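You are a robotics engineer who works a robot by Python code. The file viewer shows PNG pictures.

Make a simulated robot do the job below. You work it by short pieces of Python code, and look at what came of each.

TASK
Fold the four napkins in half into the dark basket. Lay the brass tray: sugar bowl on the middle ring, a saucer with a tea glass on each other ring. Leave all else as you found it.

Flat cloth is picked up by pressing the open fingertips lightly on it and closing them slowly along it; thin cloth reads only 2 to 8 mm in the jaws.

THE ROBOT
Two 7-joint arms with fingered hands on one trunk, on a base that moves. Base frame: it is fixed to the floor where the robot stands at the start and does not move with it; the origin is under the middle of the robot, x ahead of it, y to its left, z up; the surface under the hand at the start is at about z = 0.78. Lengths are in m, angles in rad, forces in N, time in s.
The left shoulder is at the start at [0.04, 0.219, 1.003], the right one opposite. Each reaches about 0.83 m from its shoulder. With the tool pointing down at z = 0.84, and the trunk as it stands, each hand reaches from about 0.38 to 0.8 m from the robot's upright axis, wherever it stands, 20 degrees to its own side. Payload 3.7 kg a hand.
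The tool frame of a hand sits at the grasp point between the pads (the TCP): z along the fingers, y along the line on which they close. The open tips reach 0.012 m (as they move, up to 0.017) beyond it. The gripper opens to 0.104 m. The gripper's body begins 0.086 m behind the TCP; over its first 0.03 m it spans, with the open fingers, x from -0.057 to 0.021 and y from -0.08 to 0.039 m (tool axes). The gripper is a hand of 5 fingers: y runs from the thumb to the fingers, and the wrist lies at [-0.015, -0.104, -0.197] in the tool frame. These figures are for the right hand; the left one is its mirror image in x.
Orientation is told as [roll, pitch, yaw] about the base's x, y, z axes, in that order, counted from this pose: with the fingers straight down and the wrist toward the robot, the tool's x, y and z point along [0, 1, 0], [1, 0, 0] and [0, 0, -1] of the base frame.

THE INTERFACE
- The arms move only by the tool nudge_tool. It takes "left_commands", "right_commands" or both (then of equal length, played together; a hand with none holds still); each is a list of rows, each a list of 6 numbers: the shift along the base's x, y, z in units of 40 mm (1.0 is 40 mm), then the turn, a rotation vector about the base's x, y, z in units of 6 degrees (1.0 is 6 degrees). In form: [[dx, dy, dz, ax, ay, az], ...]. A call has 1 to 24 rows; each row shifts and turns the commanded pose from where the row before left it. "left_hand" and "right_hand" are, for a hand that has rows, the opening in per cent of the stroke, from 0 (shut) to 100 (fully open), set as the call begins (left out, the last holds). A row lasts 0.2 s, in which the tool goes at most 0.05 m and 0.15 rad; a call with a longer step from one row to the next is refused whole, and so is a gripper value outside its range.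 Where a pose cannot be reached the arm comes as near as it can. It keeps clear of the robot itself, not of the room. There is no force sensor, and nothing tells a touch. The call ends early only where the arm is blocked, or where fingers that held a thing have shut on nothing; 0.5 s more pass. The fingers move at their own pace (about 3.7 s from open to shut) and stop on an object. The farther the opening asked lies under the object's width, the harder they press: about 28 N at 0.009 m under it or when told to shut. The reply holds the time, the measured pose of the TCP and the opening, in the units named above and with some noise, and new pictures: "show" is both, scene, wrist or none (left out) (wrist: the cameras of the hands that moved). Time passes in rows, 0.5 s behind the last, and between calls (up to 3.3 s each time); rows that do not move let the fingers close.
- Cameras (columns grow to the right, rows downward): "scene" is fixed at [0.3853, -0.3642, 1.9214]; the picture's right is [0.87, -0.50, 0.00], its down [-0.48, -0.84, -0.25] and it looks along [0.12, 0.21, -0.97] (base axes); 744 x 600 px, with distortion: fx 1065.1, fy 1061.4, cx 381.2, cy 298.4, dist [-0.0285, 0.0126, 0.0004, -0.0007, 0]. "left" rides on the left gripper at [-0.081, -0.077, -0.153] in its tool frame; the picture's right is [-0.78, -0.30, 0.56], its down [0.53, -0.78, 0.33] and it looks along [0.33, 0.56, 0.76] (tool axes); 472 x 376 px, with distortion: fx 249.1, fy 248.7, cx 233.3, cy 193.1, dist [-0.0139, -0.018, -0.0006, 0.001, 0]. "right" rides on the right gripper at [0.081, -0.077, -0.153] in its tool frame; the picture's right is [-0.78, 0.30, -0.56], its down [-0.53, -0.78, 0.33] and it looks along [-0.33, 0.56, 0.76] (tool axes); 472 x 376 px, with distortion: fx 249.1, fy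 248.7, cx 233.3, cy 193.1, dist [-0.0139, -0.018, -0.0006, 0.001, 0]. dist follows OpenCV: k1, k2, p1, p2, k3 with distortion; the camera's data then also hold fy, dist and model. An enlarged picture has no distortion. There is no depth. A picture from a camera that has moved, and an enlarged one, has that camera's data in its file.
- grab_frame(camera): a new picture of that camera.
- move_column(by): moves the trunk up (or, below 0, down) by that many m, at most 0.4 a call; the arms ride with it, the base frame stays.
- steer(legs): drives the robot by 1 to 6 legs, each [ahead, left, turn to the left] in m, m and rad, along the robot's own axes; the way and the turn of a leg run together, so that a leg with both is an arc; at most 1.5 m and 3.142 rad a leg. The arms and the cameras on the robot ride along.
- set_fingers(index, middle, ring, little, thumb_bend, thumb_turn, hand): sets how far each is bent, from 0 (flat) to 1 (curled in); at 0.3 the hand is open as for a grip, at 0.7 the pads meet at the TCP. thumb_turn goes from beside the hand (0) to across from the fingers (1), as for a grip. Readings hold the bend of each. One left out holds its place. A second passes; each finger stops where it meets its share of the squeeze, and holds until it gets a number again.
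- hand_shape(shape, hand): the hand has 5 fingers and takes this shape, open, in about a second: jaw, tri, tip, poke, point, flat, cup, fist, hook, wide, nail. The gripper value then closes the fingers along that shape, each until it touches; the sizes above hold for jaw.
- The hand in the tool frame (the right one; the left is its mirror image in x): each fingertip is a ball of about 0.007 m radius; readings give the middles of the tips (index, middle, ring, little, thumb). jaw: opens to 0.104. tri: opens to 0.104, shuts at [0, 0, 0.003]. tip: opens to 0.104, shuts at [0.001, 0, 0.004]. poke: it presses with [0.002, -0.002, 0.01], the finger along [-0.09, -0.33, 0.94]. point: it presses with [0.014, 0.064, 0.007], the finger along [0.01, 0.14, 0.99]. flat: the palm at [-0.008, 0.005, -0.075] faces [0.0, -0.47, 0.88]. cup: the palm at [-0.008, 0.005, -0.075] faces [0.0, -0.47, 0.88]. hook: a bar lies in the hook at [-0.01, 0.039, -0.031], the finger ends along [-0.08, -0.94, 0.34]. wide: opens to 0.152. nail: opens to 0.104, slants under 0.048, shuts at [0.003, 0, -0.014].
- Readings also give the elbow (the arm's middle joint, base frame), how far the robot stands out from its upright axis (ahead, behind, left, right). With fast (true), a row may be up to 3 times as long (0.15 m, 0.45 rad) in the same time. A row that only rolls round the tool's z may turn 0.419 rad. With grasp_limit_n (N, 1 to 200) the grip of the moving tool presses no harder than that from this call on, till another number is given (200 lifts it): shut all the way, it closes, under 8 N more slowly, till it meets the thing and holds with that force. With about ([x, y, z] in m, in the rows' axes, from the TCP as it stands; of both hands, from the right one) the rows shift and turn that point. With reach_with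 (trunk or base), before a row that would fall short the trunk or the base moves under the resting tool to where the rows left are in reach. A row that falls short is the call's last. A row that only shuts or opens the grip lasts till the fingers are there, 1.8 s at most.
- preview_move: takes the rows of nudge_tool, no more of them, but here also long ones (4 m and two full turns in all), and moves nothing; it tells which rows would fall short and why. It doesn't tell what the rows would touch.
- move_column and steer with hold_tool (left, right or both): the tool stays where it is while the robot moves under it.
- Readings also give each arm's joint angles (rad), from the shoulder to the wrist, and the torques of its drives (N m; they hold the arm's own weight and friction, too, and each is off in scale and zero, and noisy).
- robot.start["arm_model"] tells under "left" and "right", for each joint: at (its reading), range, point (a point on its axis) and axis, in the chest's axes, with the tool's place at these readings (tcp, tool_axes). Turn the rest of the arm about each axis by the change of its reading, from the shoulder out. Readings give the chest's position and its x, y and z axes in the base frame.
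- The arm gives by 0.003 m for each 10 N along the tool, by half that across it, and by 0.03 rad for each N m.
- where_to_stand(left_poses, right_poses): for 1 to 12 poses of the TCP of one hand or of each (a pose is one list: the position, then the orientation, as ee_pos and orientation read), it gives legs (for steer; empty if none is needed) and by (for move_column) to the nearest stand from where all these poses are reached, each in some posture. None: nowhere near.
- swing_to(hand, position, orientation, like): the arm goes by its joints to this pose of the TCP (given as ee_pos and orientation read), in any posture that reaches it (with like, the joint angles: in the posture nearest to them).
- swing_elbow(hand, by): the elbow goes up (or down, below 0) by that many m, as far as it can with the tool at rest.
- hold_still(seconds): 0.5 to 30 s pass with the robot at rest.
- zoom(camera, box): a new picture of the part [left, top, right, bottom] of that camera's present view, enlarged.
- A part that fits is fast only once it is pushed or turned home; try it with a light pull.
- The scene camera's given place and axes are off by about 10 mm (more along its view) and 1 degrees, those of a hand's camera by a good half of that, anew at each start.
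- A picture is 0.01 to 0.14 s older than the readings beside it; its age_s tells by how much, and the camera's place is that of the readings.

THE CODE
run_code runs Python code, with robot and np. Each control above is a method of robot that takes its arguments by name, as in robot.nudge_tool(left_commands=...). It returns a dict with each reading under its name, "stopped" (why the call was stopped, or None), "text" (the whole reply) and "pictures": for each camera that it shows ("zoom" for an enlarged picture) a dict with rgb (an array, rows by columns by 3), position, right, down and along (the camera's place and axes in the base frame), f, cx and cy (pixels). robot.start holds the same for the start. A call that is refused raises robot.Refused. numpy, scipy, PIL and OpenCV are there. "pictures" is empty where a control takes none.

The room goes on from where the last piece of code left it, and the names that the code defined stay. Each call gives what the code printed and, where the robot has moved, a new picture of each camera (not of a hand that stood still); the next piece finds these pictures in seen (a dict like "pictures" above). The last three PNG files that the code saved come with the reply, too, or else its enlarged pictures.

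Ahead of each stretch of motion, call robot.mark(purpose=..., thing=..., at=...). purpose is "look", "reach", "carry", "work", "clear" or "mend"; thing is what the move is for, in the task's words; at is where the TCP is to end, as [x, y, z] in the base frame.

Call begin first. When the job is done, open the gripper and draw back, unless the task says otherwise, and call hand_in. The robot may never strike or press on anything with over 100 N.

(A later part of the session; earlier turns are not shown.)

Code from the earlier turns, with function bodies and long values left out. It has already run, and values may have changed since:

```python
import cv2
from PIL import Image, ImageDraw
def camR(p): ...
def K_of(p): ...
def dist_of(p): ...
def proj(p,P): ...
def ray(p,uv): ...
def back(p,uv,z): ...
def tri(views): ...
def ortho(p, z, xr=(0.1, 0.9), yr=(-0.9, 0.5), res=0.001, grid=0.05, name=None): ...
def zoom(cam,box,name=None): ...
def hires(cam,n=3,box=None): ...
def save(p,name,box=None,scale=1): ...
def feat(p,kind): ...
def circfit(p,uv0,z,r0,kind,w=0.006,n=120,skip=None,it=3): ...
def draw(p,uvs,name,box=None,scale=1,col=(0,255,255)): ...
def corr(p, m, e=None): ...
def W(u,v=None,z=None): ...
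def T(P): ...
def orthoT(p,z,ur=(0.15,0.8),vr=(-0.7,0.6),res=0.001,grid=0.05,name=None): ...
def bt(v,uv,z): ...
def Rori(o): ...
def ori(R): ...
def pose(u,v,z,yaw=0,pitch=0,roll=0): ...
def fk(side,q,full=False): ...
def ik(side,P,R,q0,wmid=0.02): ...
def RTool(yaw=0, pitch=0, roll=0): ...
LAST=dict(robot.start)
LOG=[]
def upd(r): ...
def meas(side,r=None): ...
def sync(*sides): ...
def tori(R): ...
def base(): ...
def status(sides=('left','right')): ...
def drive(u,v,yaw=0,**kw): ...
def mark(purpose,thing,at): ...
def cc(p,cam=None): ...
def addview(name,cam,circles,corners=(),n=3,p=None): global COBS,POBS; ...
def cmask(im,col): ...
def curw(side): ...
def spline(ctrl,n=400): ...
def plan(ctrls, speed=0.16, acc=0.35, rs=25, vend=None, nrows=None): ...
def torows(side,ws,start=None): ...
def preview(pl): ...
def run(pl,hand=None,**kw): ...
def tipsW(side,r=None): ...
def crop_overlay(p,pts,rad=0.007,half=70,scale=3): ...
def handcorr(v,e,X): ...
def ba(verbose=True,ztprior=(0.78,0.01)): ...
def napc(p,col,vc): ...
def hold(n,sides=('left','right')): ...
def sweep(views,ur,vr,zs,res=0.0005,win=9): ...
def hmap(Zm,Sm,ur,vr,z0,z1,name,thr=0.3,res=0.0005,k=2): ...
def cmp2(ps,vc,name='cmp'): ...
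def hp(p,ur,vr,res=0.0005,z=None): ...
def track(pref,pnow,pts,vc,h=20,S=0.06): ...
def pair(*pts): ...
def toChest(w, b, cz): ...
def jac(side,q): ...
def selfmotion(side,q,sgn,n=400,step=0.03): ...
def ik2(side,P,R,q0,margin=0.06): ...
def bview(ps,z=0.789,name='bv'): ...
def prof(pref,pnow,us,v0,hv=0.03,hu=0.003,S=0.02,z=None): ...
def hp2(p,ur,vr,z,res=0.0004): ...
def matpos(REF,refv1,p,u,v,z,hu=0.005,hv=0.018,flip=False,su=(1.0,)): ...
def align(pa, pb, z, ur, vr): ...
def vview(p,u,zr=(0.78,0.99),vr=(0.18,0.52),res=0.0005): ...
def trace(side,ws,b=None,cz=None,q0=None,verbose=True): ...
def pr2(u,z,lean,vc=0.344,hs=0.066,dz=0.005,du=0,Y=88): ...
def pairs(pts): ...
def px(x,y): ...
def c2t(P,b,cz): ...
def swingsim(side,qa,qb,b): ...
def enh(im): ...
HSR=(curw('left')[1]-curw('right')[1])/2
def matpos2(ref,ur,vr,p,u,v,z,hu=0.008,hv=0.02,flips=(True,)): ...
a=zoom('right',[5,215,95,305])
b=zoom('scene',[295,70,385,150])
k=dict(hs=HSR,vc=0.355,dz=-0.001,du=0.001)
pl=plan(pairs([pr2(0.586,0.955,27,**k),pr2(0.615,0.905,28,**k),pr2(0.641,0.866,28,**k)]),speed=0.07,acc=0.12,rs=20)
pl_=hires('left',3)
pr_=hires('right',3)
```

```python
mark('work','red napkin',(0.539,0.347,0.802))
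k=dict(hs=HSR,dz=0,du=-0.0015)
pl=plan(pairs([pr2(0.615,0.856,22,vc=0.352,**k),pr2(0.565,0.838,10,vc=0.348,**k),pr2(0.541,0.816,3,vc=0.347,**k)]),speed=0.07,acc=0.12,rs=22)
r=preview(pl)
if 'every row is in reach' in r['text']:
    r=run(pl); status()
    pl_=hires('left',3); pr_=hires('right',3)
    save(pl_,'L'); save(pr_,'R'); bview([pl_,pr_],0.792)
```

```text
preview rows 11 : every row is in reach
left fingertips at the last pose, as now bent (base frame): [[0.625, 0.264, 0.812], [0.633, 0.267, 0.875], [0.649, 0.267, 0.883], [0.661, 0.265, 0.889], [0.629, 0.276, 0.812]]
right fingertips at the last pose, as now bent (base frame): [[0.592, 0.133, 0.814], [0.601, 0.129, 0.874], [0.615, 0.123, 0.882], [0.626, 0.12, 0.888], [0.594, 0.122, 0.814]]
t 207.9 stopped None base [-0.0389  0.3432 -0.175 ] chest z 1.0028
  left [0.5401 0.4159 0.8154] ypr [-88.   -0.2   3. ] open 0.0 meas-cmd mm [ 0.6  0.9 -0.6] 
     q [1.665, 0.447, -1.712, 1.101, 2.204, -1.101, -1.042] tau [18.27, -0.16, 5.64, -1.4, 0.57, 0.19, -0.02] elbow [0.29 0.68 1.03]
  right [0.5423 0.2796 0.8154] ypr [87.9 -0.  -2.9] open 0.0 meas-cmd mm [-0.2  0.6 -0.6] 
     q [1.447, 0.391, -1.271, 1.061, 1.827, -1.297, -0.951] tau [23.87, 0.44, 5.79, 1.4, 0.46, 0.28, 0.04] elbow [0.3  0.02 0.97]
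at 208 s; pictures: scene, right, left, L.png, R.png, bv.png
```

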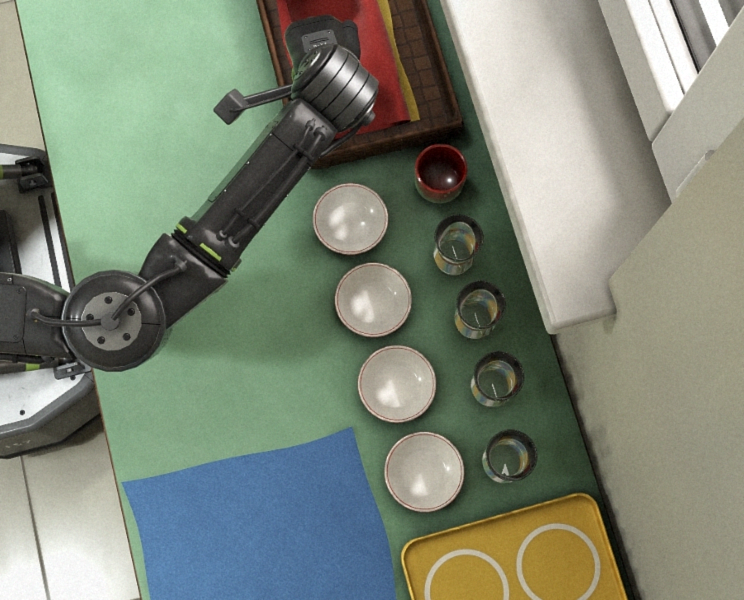

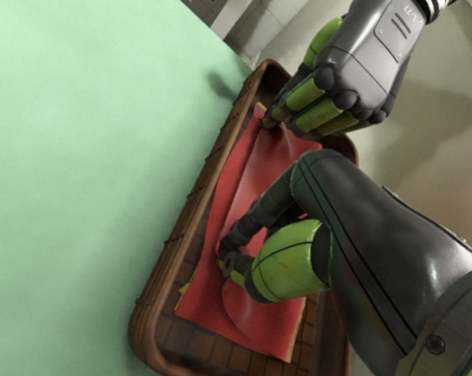

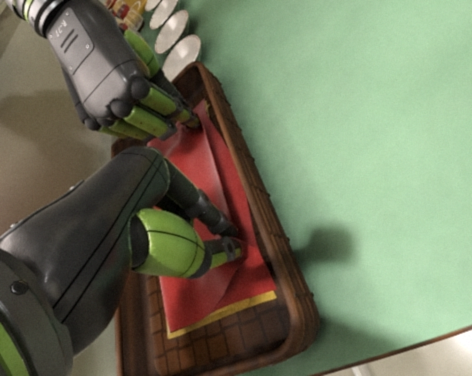

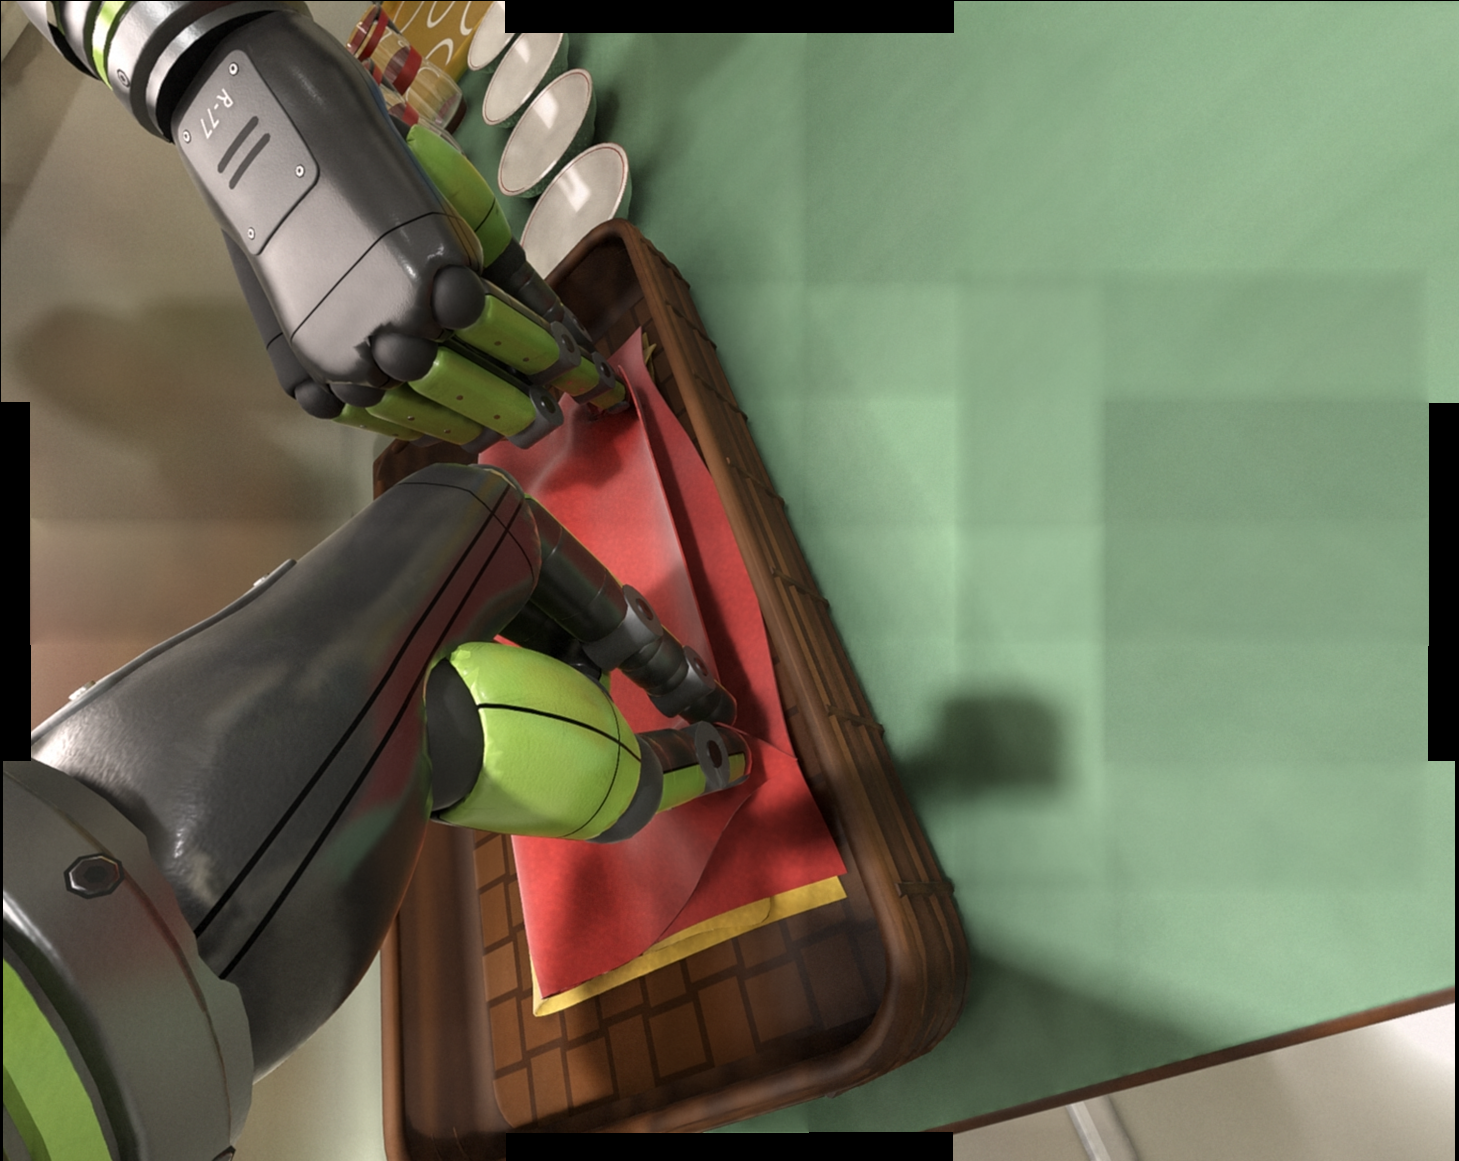

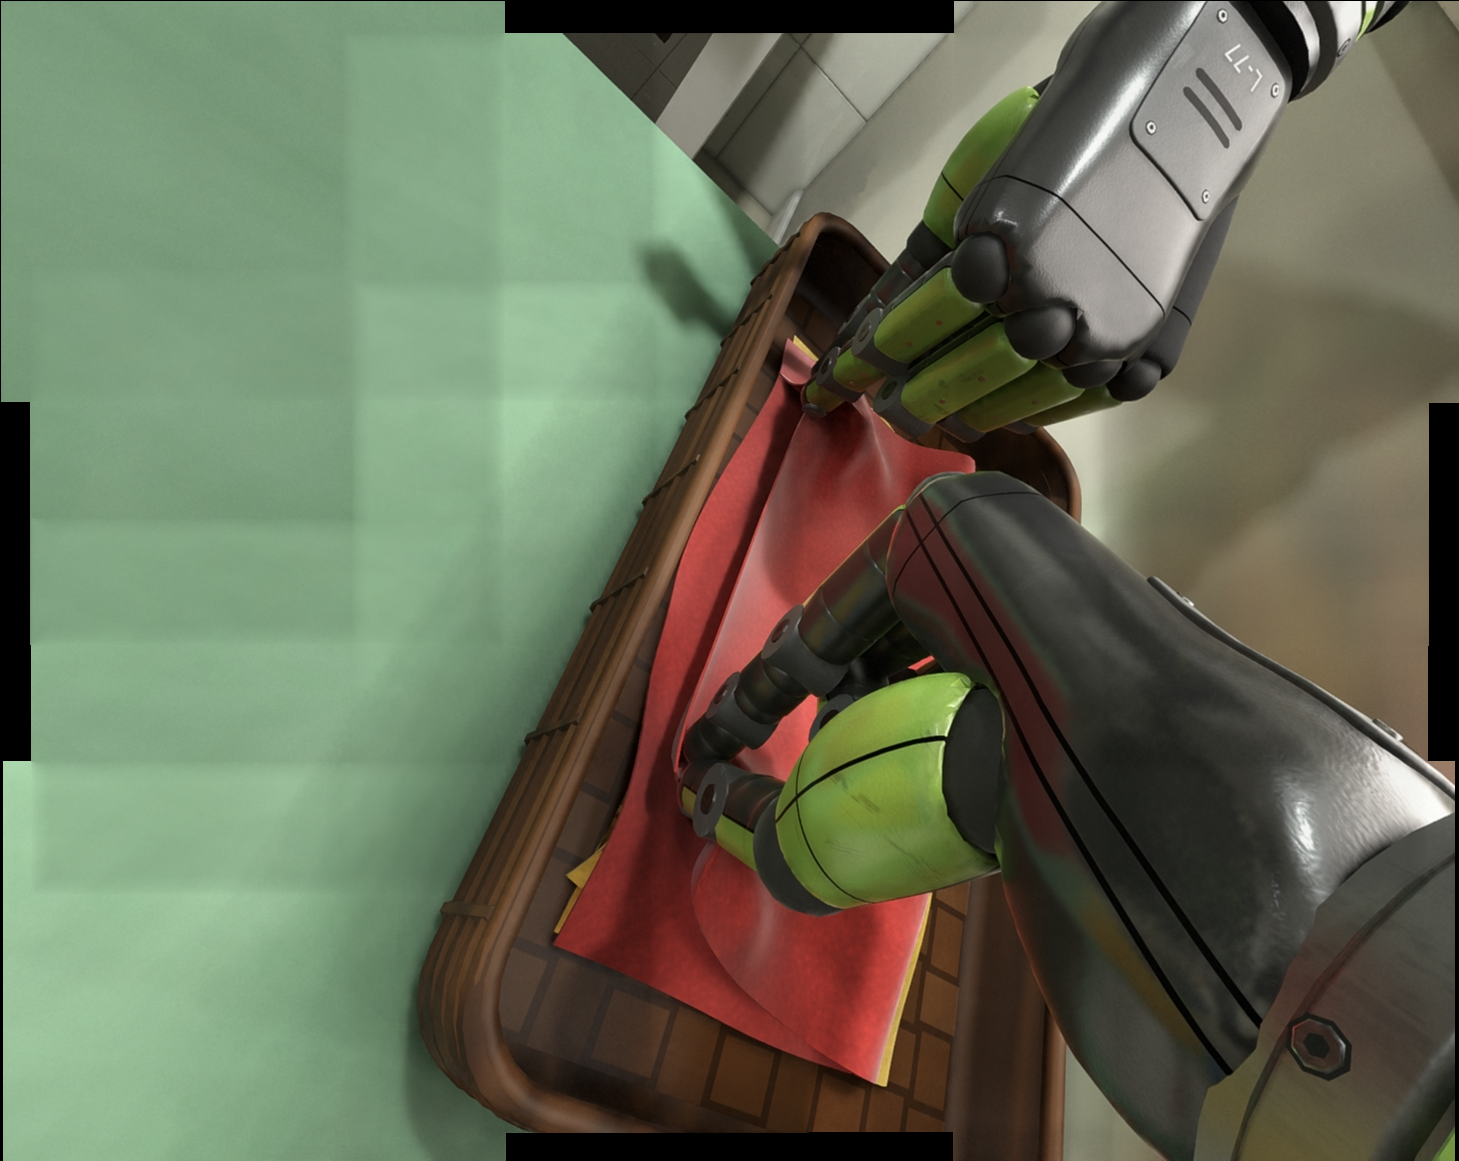

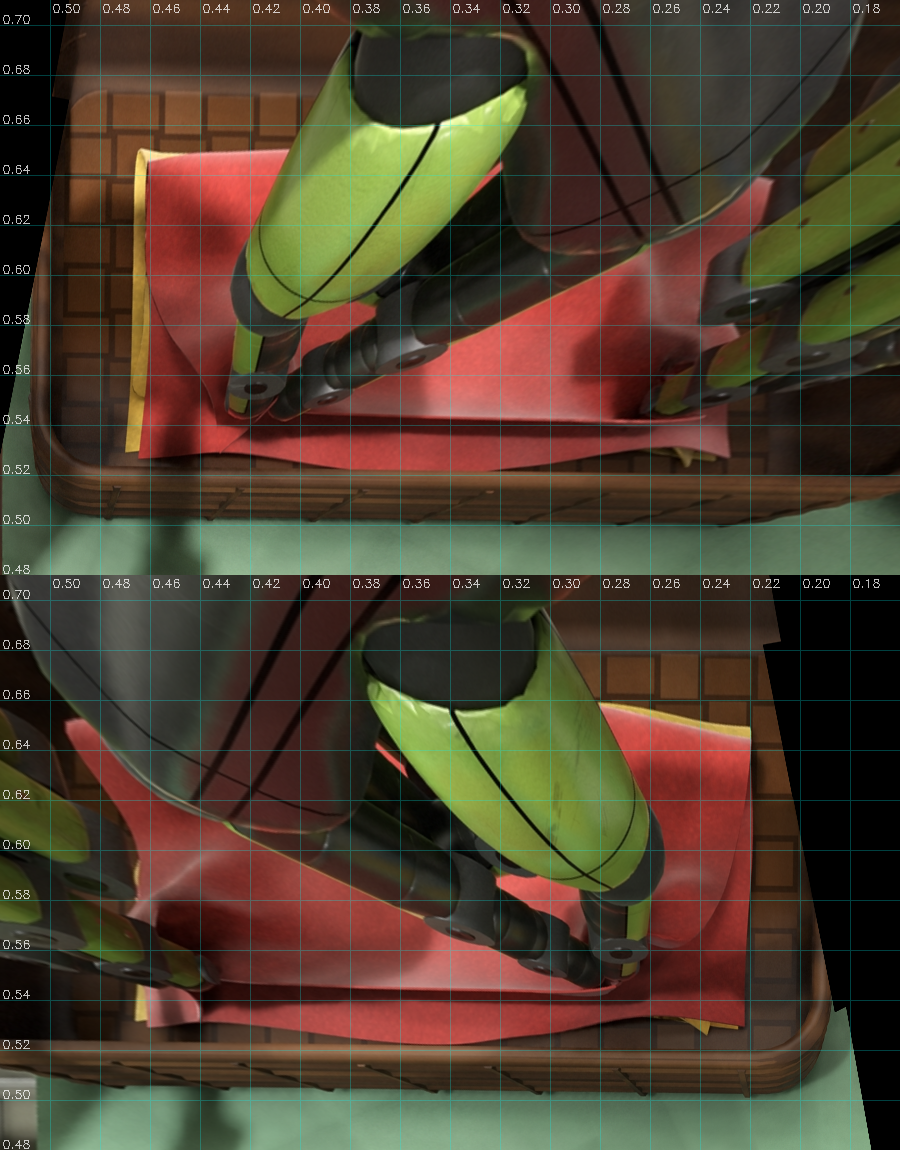

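```python
import time
status()
```

```text
t 207.9 stopped None base [-0.0389  0.3432 -0.175 ] chest z 1.0028
  left [0.5401 0.4159 0.8154] ypr [-88.   -0.2   3. ] open 0.0 meas-cmd mm [ 0.6  0.9 -0.6] 
     q [1.665, 0.447, -1.712, 1.101, 2.204, -1.101, -1.042] tau [18.27, -0.16, 5.64, -1.4, 0.57, 0.19, -0.02] elbow [0.29 0.68 1.03]
  right [0.5423 0.2796 0.8154] ypr [87.9 -0.  -2.9] open 0.0 meas-cmd mm [-0.2  0.6 -0.6] 
     q [1.447, 0.391, -1.271, 1.061, 1.827, -1.297, -0.951] tau [23.87, 0.44, 5.79, 1.4, 0.46, 0.28, 0.04] elbow [0.3  0.02 0.97]
at 208 s; pictures: none, as the robot has not moved
```

```python
pl_=hires('left',2); pr_=hires('right',2); ps_=hires('scene',4,[250,40,560,260])
save(pl_,'hl'); save(pr_,'hr'); bview([pl_,pr_],z=0.795)
print(T(tipsW('left')).round(4)); print(T(tipsW('right')).round(4))
```

```text
[[0.5386 0.4125 0.8112]
 [0.5461 0.4183 0.8753]
 [0.5618 0.4214 0.8829]
 [0.5724 0.4231 0.8878]
 [0.54   0.4259 0.8118]]
[[0.539  0.2768 0.8131]
 [0.5476 0.2766 0.8738]
 [0.5645 0.2738 0.8815]
 [0.5757 0.2735 0.8869]
 [0.5434 0.2668 0.8128]]
at 208 s; pictures: hl.png, hr.png, bv.png
```

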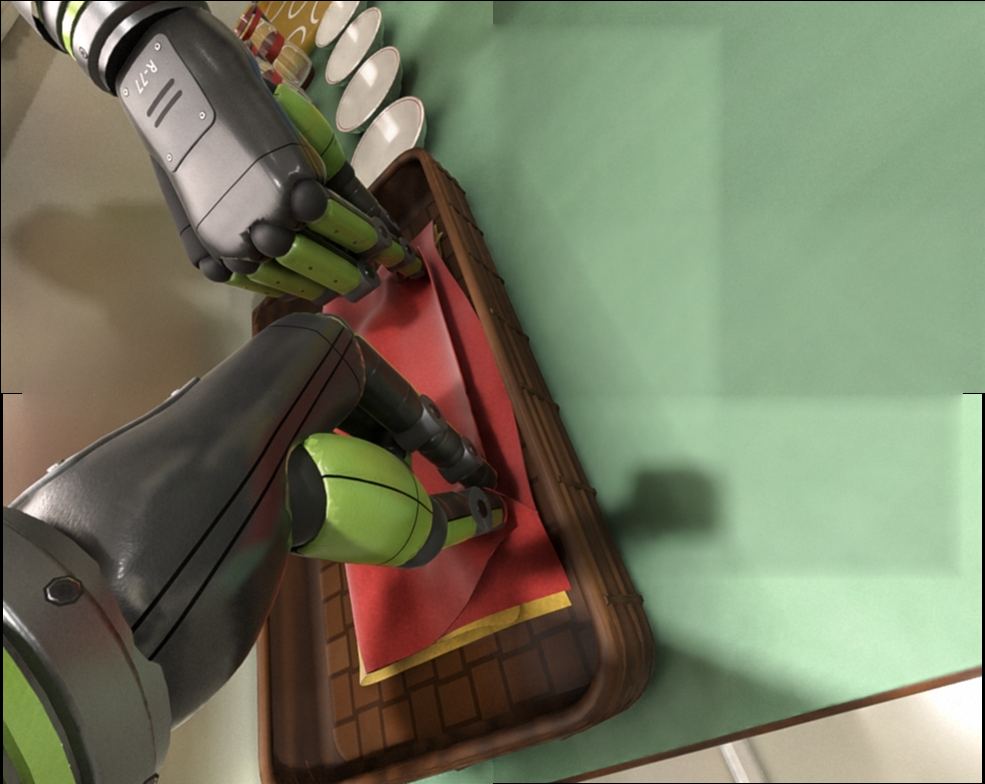

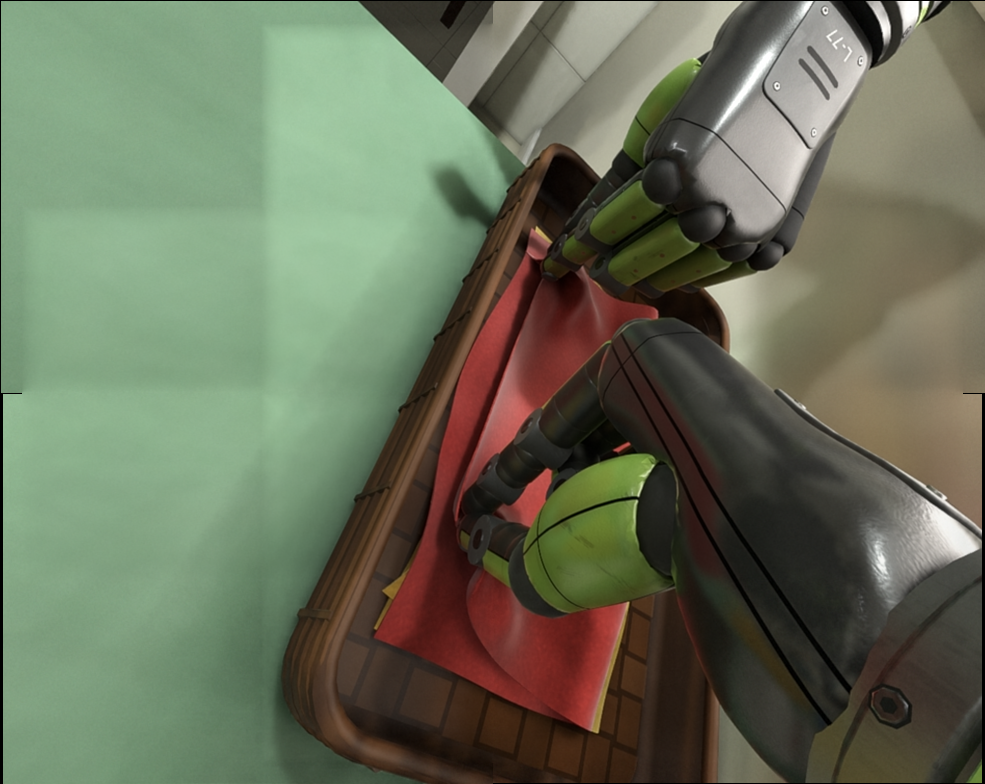

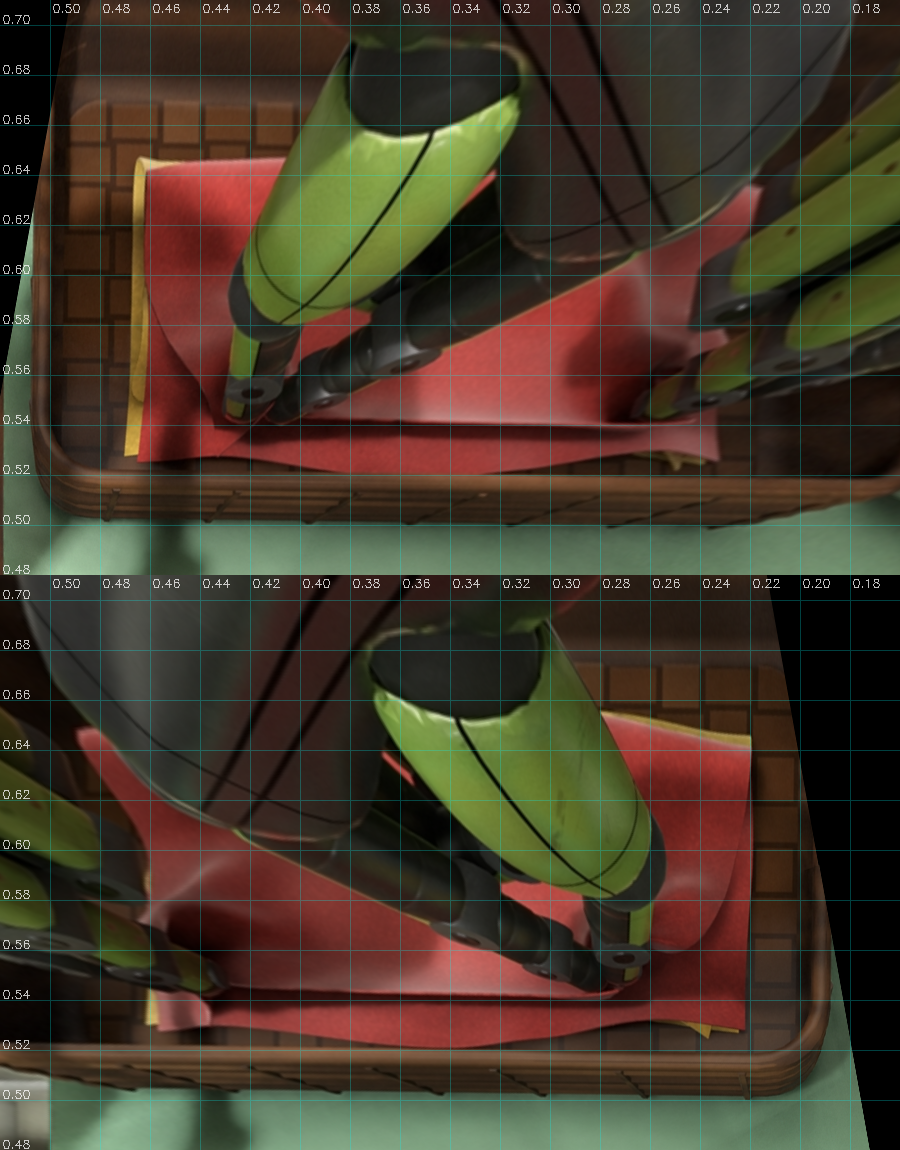

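```python
rows=set()
for r in LOG:
    for s in ('left','right'):
        if s+'_fingertips' in r:
            ft=np.array(r[s+'_fingertips'])
            if ft[1,2]<-0.03:
                rows.add((round(r[s+'_opening'],3),s[0],tuple(ft[0]),tuple(ft[4])))
last=None
for x in sorted(rows):
    if last is None or x[0]-last>0.0015: print(x); last=x[0]
print([k for k in LAST.keys()])
zoom('right',[190,200,310,300],'z1'); zoom('left',[190,200,310,300],'z2')
```

```text
(0.0, 'l', (np.float64(-0.0044), np.float64(-0.0048), np.float64(0.0004)), (np.float64(0.005), np.float64(0.0062), np.float64(-0.0023)))
(0.002, 'l', (np.float64(-0.0023), np.float64(0.0027), np.float64(0.0031)), (np.float64(0.0), np.float64(-0.0126), np.float64(0.0029)))
(0.004, 'r', (np.float64(0.0017), np.float64(0.0055), np.float64(0.0037)), (np.float64(-0.0013), np.float64(-0.0085), np.float64(0.003)))
(0.007, 'l', (np.float64(-0.0021), np.float64(0.01), np.float64(0.0038)), (np.float64(0.0005), np.float64(-0.011), np.float64(0.0024)))
(0.01, 'r', (np.float64(0.0041), np.float64(0.0041), np.float64(0.0024)), (np.float64(0.0012), np.float64(-0.0097), np.float64(0.0022)))
(0.012, 'l', (np.float64(-0.001), np.float64(0.0159), np.float64(0.0027)), (np.float64(-0.0013), np.float64(0.0049), np.float64(0.0)))
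(0.018, 'l', (np.float64(-0.0003), np.float64(0.0157), np.float64(0.0037)), (np.float64(0.0004), np.float64(-0.0173), np.float64(0.0031)))
(0.02, 'r', (np.float64(0.0011), np.float64(0.0163), np.float64(0.0044)), (np.float64(-0.0005), np.float64(-0.0179), np.float64(0.0033)))
(0.022, 'l', (np.float64(-0.0002), np.float64(0.016), np.float64(0.0039)), (np.float64(-0.0005), np.float64(-0.0185), np.float64(0.0032)))
(0.025, 'l', (np.float64(0.0007), np.float64(0.0182), np.float64(0.004)), (np.float64(0.0002), np.float64(-0.0202), np.float64(0.0026)))
(0.03, 'l', (np.float64(-0.0009), np.float64(0.0133), np.float64(0.0015)), (np.float64(-0.0005), np.float64(-0.0281), np.float64(0.003)))
(0.032, 'l', (np.float64(-0.0028), np.float64(0.0089), np.float64(-0.0004)), (np.float64(-0.0014), np.float64(-0.0187), np.float64(0.0008)))
(0.034, 'r', (np.float64(0.0006), np.float64(0.016), np.float64(0.0017)), (np.float64(-0.0003), np.float64(-0.0267), np.float64(0.0034)))
(0.036, 'l', (np.float64(-0.0001), np.float64(0.0261), np.float64(0.0036)), (np.float64(-0.0003), np.float64(-0.0271), np.float64(0.0035)))
(0.038, 'l', (np.float64(0.0), np.float64(0.0256), np.float64(0.0035)), (np.float64(-0.0004), np.float64(-0.0276), np.float64(0.003)))
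(0.041, 'r', (np.float64(0.0002), np.float64(0.0247), np.float64(0.0042)), (np.float64(0.0001), np.float64(-0.0331), np.float64(0.0036)))
(0.043, 'r', (np.float64(0.0004), np.float64(0.027), np.float64(0.0041)), (np.float64(-0.0003), np.float64(-0.0301), np.float64(0.0034)))
(0.045, 'l', (np.float64(0.0), np.float64(0.0285), np.float64(0.0037)), (np.float64(0.0002), np.float64(-0.0301), np.float64(0.0031)))
(0.047, 'l', (np.float64(-0.0005), np.float64(0.0311), np.float64(0.0039)), (np.float64(-0.0003), np.float64(-0.0295), np.float64(0.0028)))
(0.049, 'r', (np.float64(0.0007), np.float64(0.0285), np.float64(0.0042)), (np.float64(0.0001), np.float64(-0.0338), np.float64(0.003)))
(0.067, 'l', (np.float64(0.0007), np.float64(0.0397), np.float64(0.0035)), (np.float64(-0.0005), np.float64(-0.0413), np.float64(0.0029)))
(0.076, 'l', (np.float64(0.0), np.float64(0.0472), np.float64(0.0042)), (np.float64(0.0001), np.float64(-0.0477), np.float64(0.0025)))
(0.078, 'r', (np.float64(-0.0002), np.float64(0.0459), np.float64(0.0035)), (np.float64(-0.0014), np.float64(-0.0476), np.float64(0.0029)))
(0.091, 'l', (np.float64(0.0005), np.float64(0.0582), np.float64(0.0018)), (np.float64(0.0009), np.float64(-0.06), np.float64(0.0007)))
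(0.093, 'l', (np.float64(-0.0004), np.float64(0.0594), np.float64(0.0016)), (np.float64(0.0003), np.float64(-0.062), np.float64(0.0013)))
(0.1, 'l', (np.float64(0.0), np.float64(0.0532), np.float64(0.0042)), (np.float64(-0.0006), np.float64(-0.0599), np.float64(0.0016)))
(0.104, 'r', (np.float64(0.0002), np.float64(0.0583), np.float64(0.0017)), (np.float64(-0.0001), np.float64(-0.0619), np.float64(0.001)))
['stopped', 'text', 'time', 'left_ee_pos', 'left_orientation', 'left_opening', 'left_shape', 'left_bend', 'left_fingertips', 'left_joint angles', 'left_joint torques', 'left_elbow', 'right_ee_pos', 'right_orientation', 'right_opening', 'right_shape', 'right_bend', 'right_fingertips', 'right_joint angles', 'right_joint torques', 'right_elbow', 'trunk travel left (down, up)', 'robot x, y, heading', 'stands out', 'chest position', 'chest axes', 'pictures', 'arm_model', "left joints allow a turn about the tool's z of", "right joints allow a turn about the tool's z of", 'stopped in row 1 (left hand)', 'stopped in row 11 (right hand)']
at 208 s; pictures: z1.png, z2.png
```

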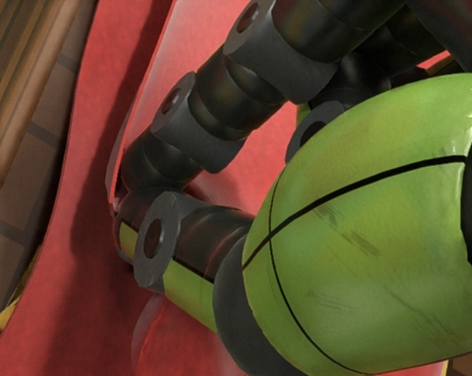

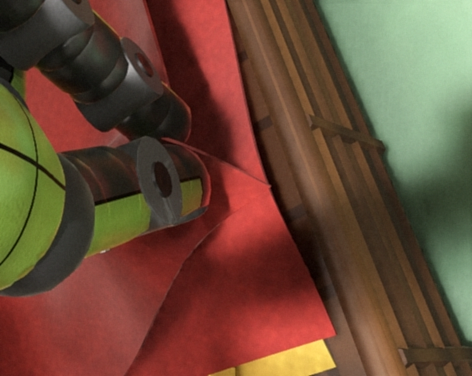

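```python
mark('work','red napkin',(0.535,0.415,0.801))
pl=plan({'left':[(0.5355,0.415,0.808,-88,3,2),(0.535,0.415,0.8008,-88,5,2)],'right':[(0.5385,0.279,0.809,88,3,-2),(0.538,0.279,0.8018,88,5,-2)]},speed=0.03,acc=0.1)
run(pl); status()
print(T(tipsW('left'))[[0,4]].round(4)); print(T(tipsW('right'))[[0,4]].round(4))
```

```text
t 209.3 stopped None base [-0.0389  0.3432 -0.175 ] chest z 1.0022
  left [0.5357 0.4158 0.8011] ypr [-87.8   5.    2. ] open 0.0 meas-cmd mm [0.7 0.8 0.3] 
     q [1.614, 0.489, -1.7, 1.119, 2.278, -1.054, -1.11] tau [17.74, -0.17, 5.64, -0.79, 0.79, 0.19, -0.01] elbow [0.29 0.69 1.01]
  right [0.5387 0.2793 0.802 ] ypr [87.8  4.8 -2.2] open 0.0 meas-cmd mm [0.7 0.3 0.2] 
     q [1.398, 0.429, -1.258, 1.084, 1.89, -1.243, -0.995] tau [23.96, -0.17, 5.92, 1.82, 0.55, 0.34, 0.04] elbow [0.29 0.01 0.96]
[[0.5341 0.412  0.7972]
 [0.5355 0.4255 0.7966]]
[[0.5353 0.2767 0.7995]
 [0.5397 0.2667 0.7983]]
at 209 s; pictures: scene, right, left
```

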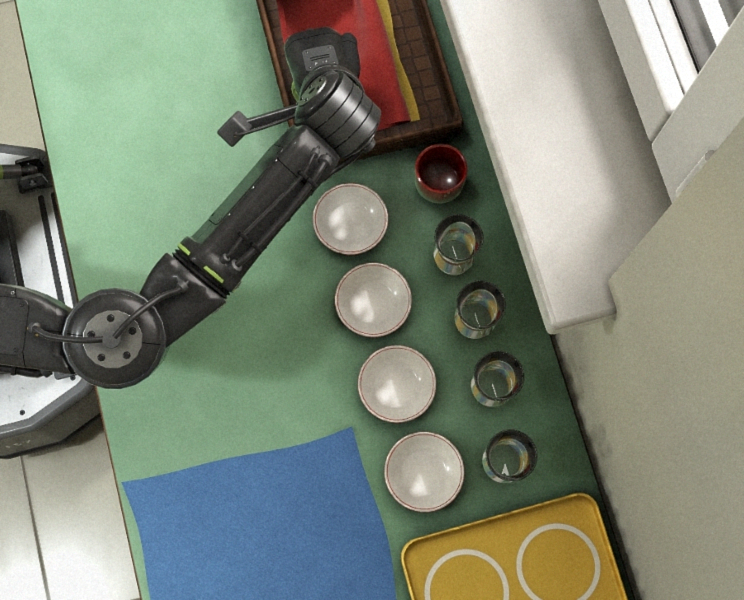

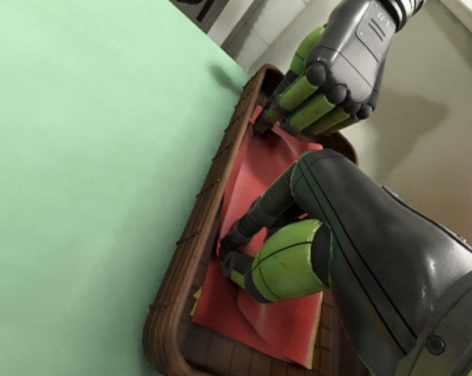

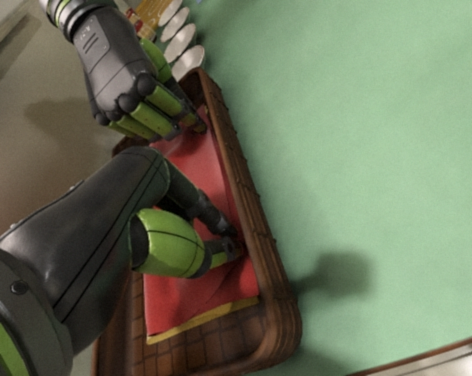

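```python
pl=plan({'left':[(0.535,0.426,0.8022,-88,5,2)],'right':[(0.538,0.268,0.8032,88,5,-2)]},nrows=8)
run(pl,hand=46); status()
print(T(tipsW('left'))[[0,4]].round(4)); print(T(tipsW('right'))[[0,4]].round(4))
pl_=hires('left',2); pr_=hires('right',2)
save(pl_,'hl'); save(pr_,'hr'); bview([pl_,pr_],z=0.791)
```

```text
t 212.2 stopped None base [-0.0389  0.3432 -0.175 ] chest z 1.0022
  left [0.5354 0.4266 0.8016] ypr [-88.    4.9   1.9] open 0.0475 meas-cmd mm [ 0.4  0.6 -0.6] 
     q [1.611, 0.51, -1.691, 1.122, 2.274, -1.07, -1.122] tau [17.75, -0.28, 5.68, -0.37, 0.81, 0.27, 0.01] elbow [0.29 0.7  1.01]
  right [0.5384 0.2687 0.8032] ypr [87.8  4.7 -2.2] open 0.0486 meas-cmd mm [0.4 0.7 0. ] 
     q [1.396, 0.45, -1.25, 1.087, 1.894, -1.258, -1.009] tau [23.11, 0.35, 5.24, 2.01, 0.47, 0.33, 0.07] elbow [0.29 0.   0.96]
[[0.5365 0.3954 0.8006]
 [0.5341 0.458  0.7955]]
[[0.5397 0.3    0.802 ]
 [0.5374 0.2355 0.7966]]
at 212 s; pictures: scene, right, left, hl.png, hr.png, bv.png
```

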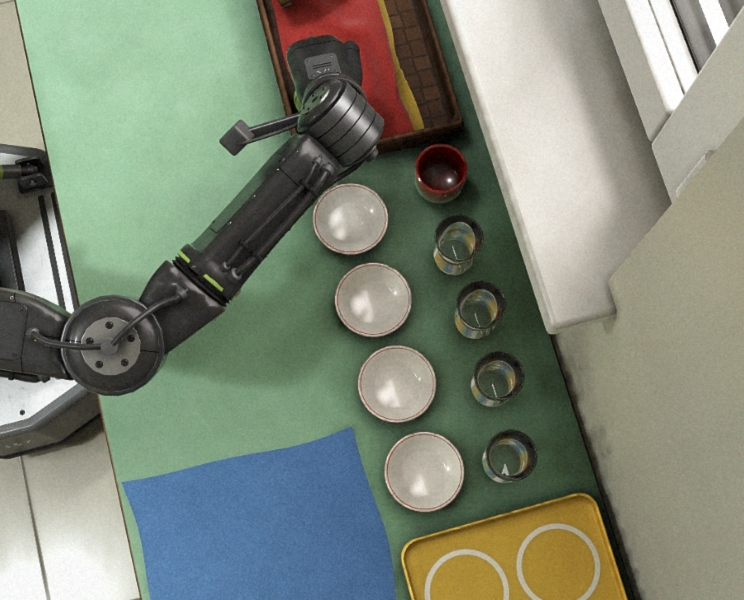

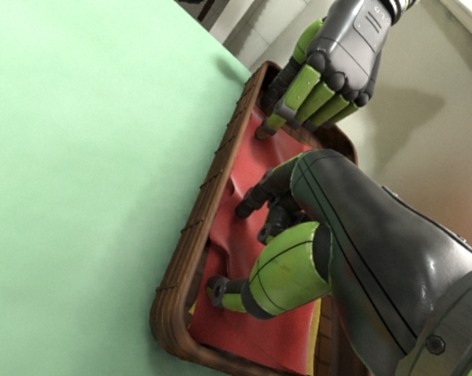

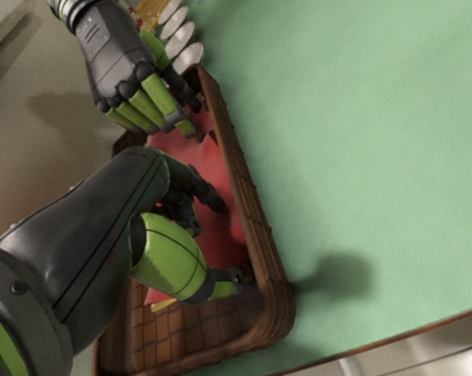

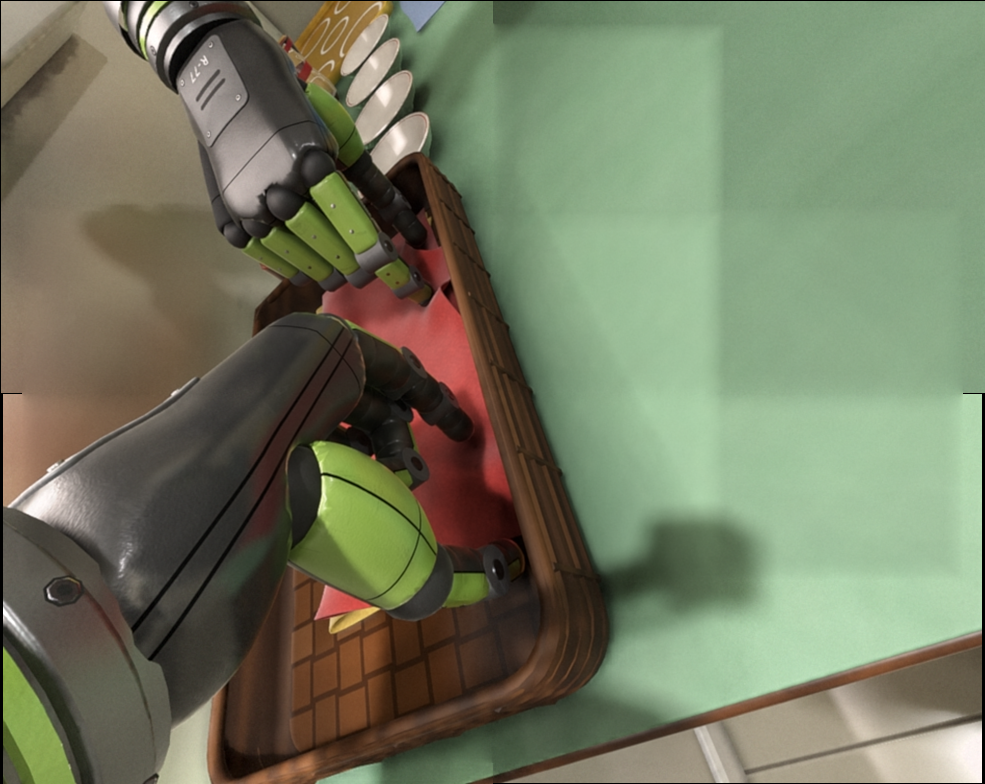

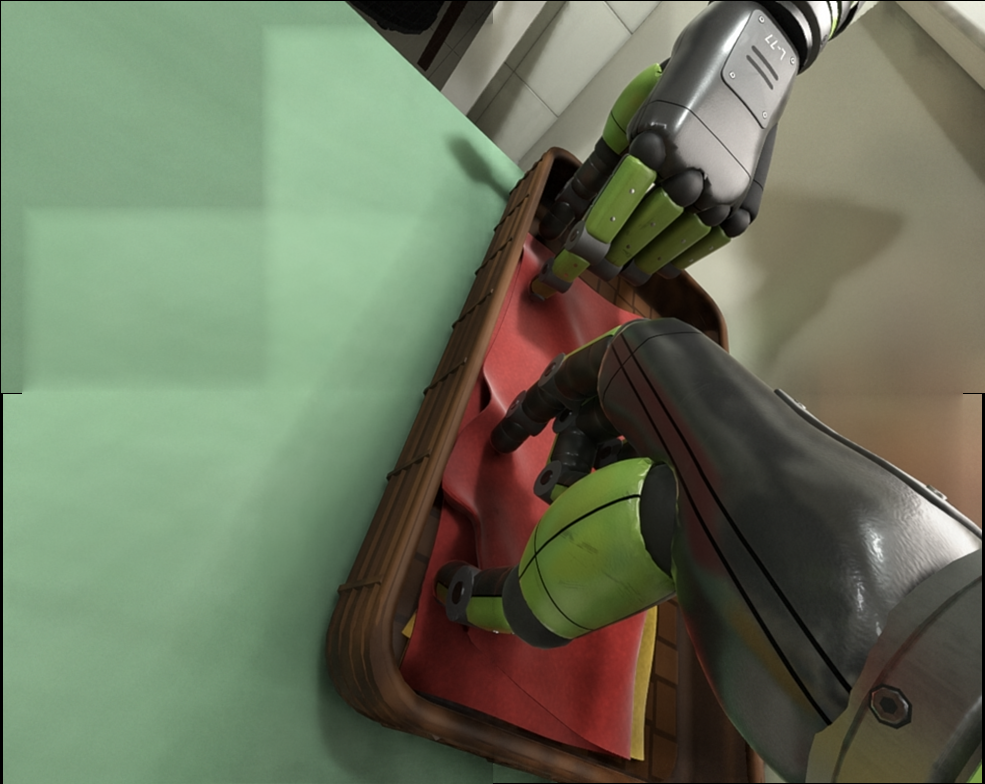

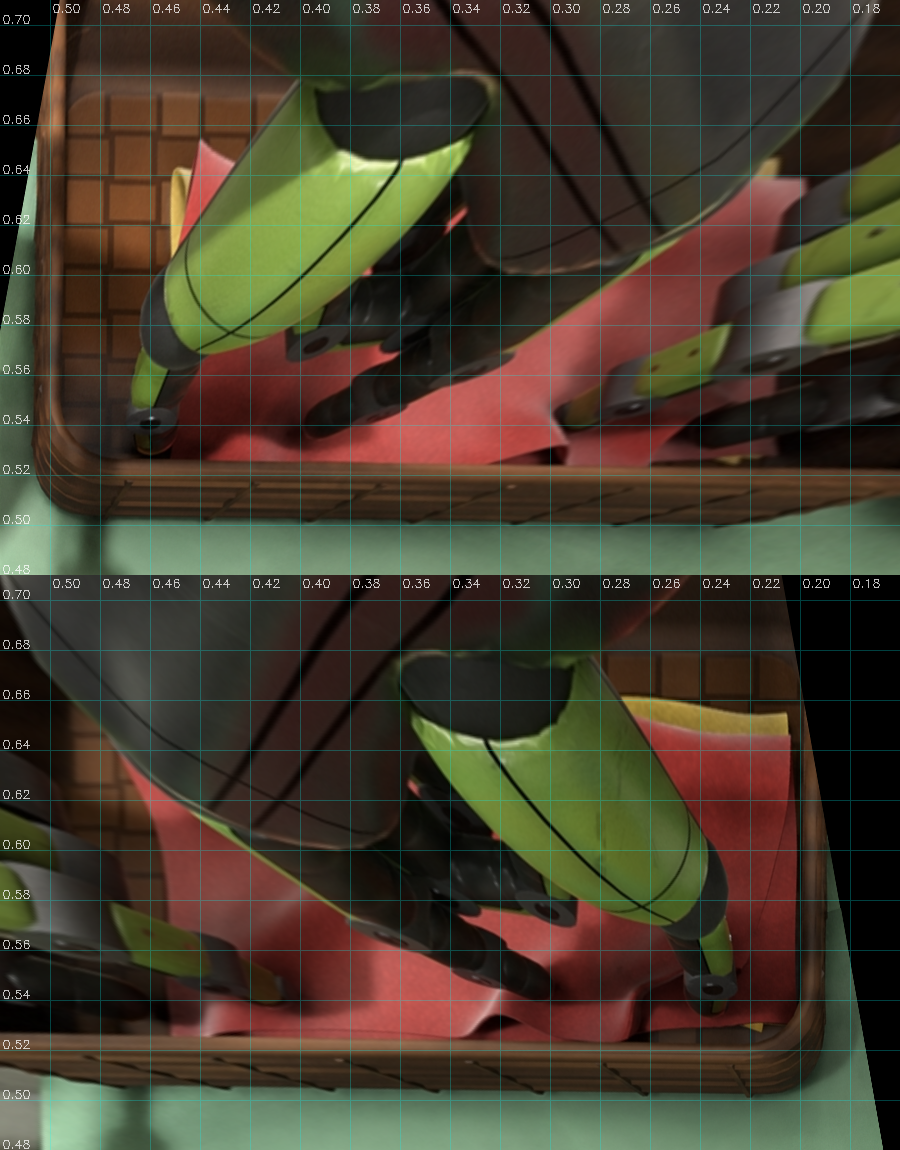

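```python
a=hires('right',5,[185,160,330,376]); Image.fromarray(a['rgb']).save('z1.png'); print(a['rgb'].shape)
b=hires('left',5,[170,80,270,180]); Image.fromarray(b['rgb']).save('z2.png')
c=hires('scene',4,[240,0,480,170]); Image.fromarray(c['rgb']).save('z3.png')
```

```text
(1079, 737, 3)
at 212 s; pictures: z1.png, z2.png, z3.png
```

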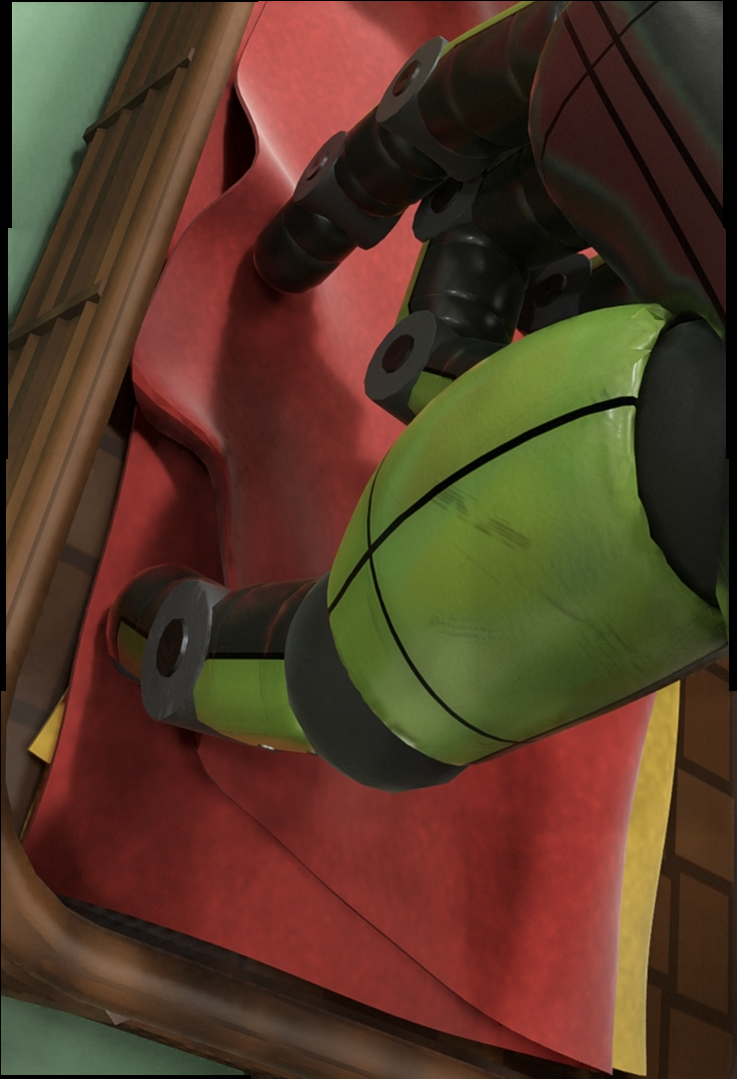

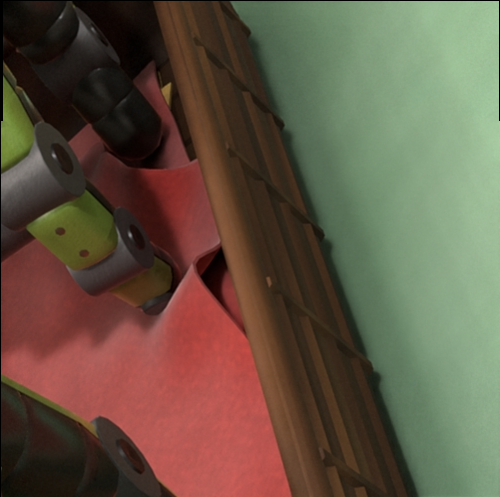

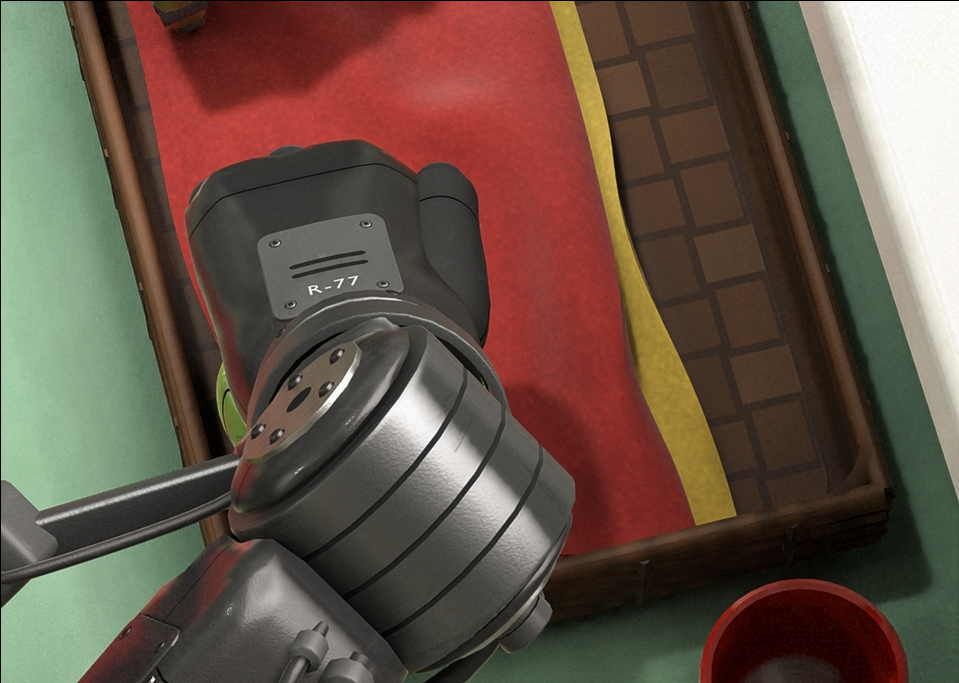

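```python
mark('mend','red napkin',(0.538,0.268,0.8005))
pl=plan({'left':[(0.536,0.426,0.820,-88,5,2),(0.552,0.424,0.820,-88,5,2),(0.552,0.424,0.8003,-88,5,2)]},nrows=10)
pr=plan({'right':[(0.538,0.268,0.8004,88,0.6,-2)]},nrows=4)['right']
pl['right']=np.vstack([np.tile(curw('right'),(6,1)),pr])
run(pl,hand={'left':0}); status()
print(T(tipsW('left'))[[0,4]].round(4)); print(T(tipsW('right'))[[0,4]].round(4))
```

```text
t 214.7 stopped None base [-0.0389  0.3432 -0.175 ] chest z 1.0022
  left [0.5521 0.4252 0.7997] ypr [-87.8   4.9   1.9] open 0.0 meas-cmd mm [ 0.1  1.2 -0.6] 
     q [1.588, 0.452, -1.658, 0.998, 2.272, -1.119, -1.168] tau [18.62, -0.12, 5.22, -0.21, 0.86, 0.28, 0.05] elbow [0.29 0.68 1.01]
  right [0.5384 0.2693 0.8008] ypr [87.8  0.7 -2.3] open 0.0471 meas-cmd mm [0.4 1.3 0.4] 
     q [1.422, 0.426, -1.283, 1.086, 1.85, -1.276, -0.97] tau [23.07, -0.06, 5.88, 2.03, 0.52, 0.5, 0.02] elbow [0.29 0.01 0.96]
[[0.5504 0.4235 0.7971]
 [0.5528 0.432  0.7961]]
[[0.5397 0.3005 0.7974]
 [0.5373 0.2375 0.7971]]
at 215 s; pictures: scene, right, left
```

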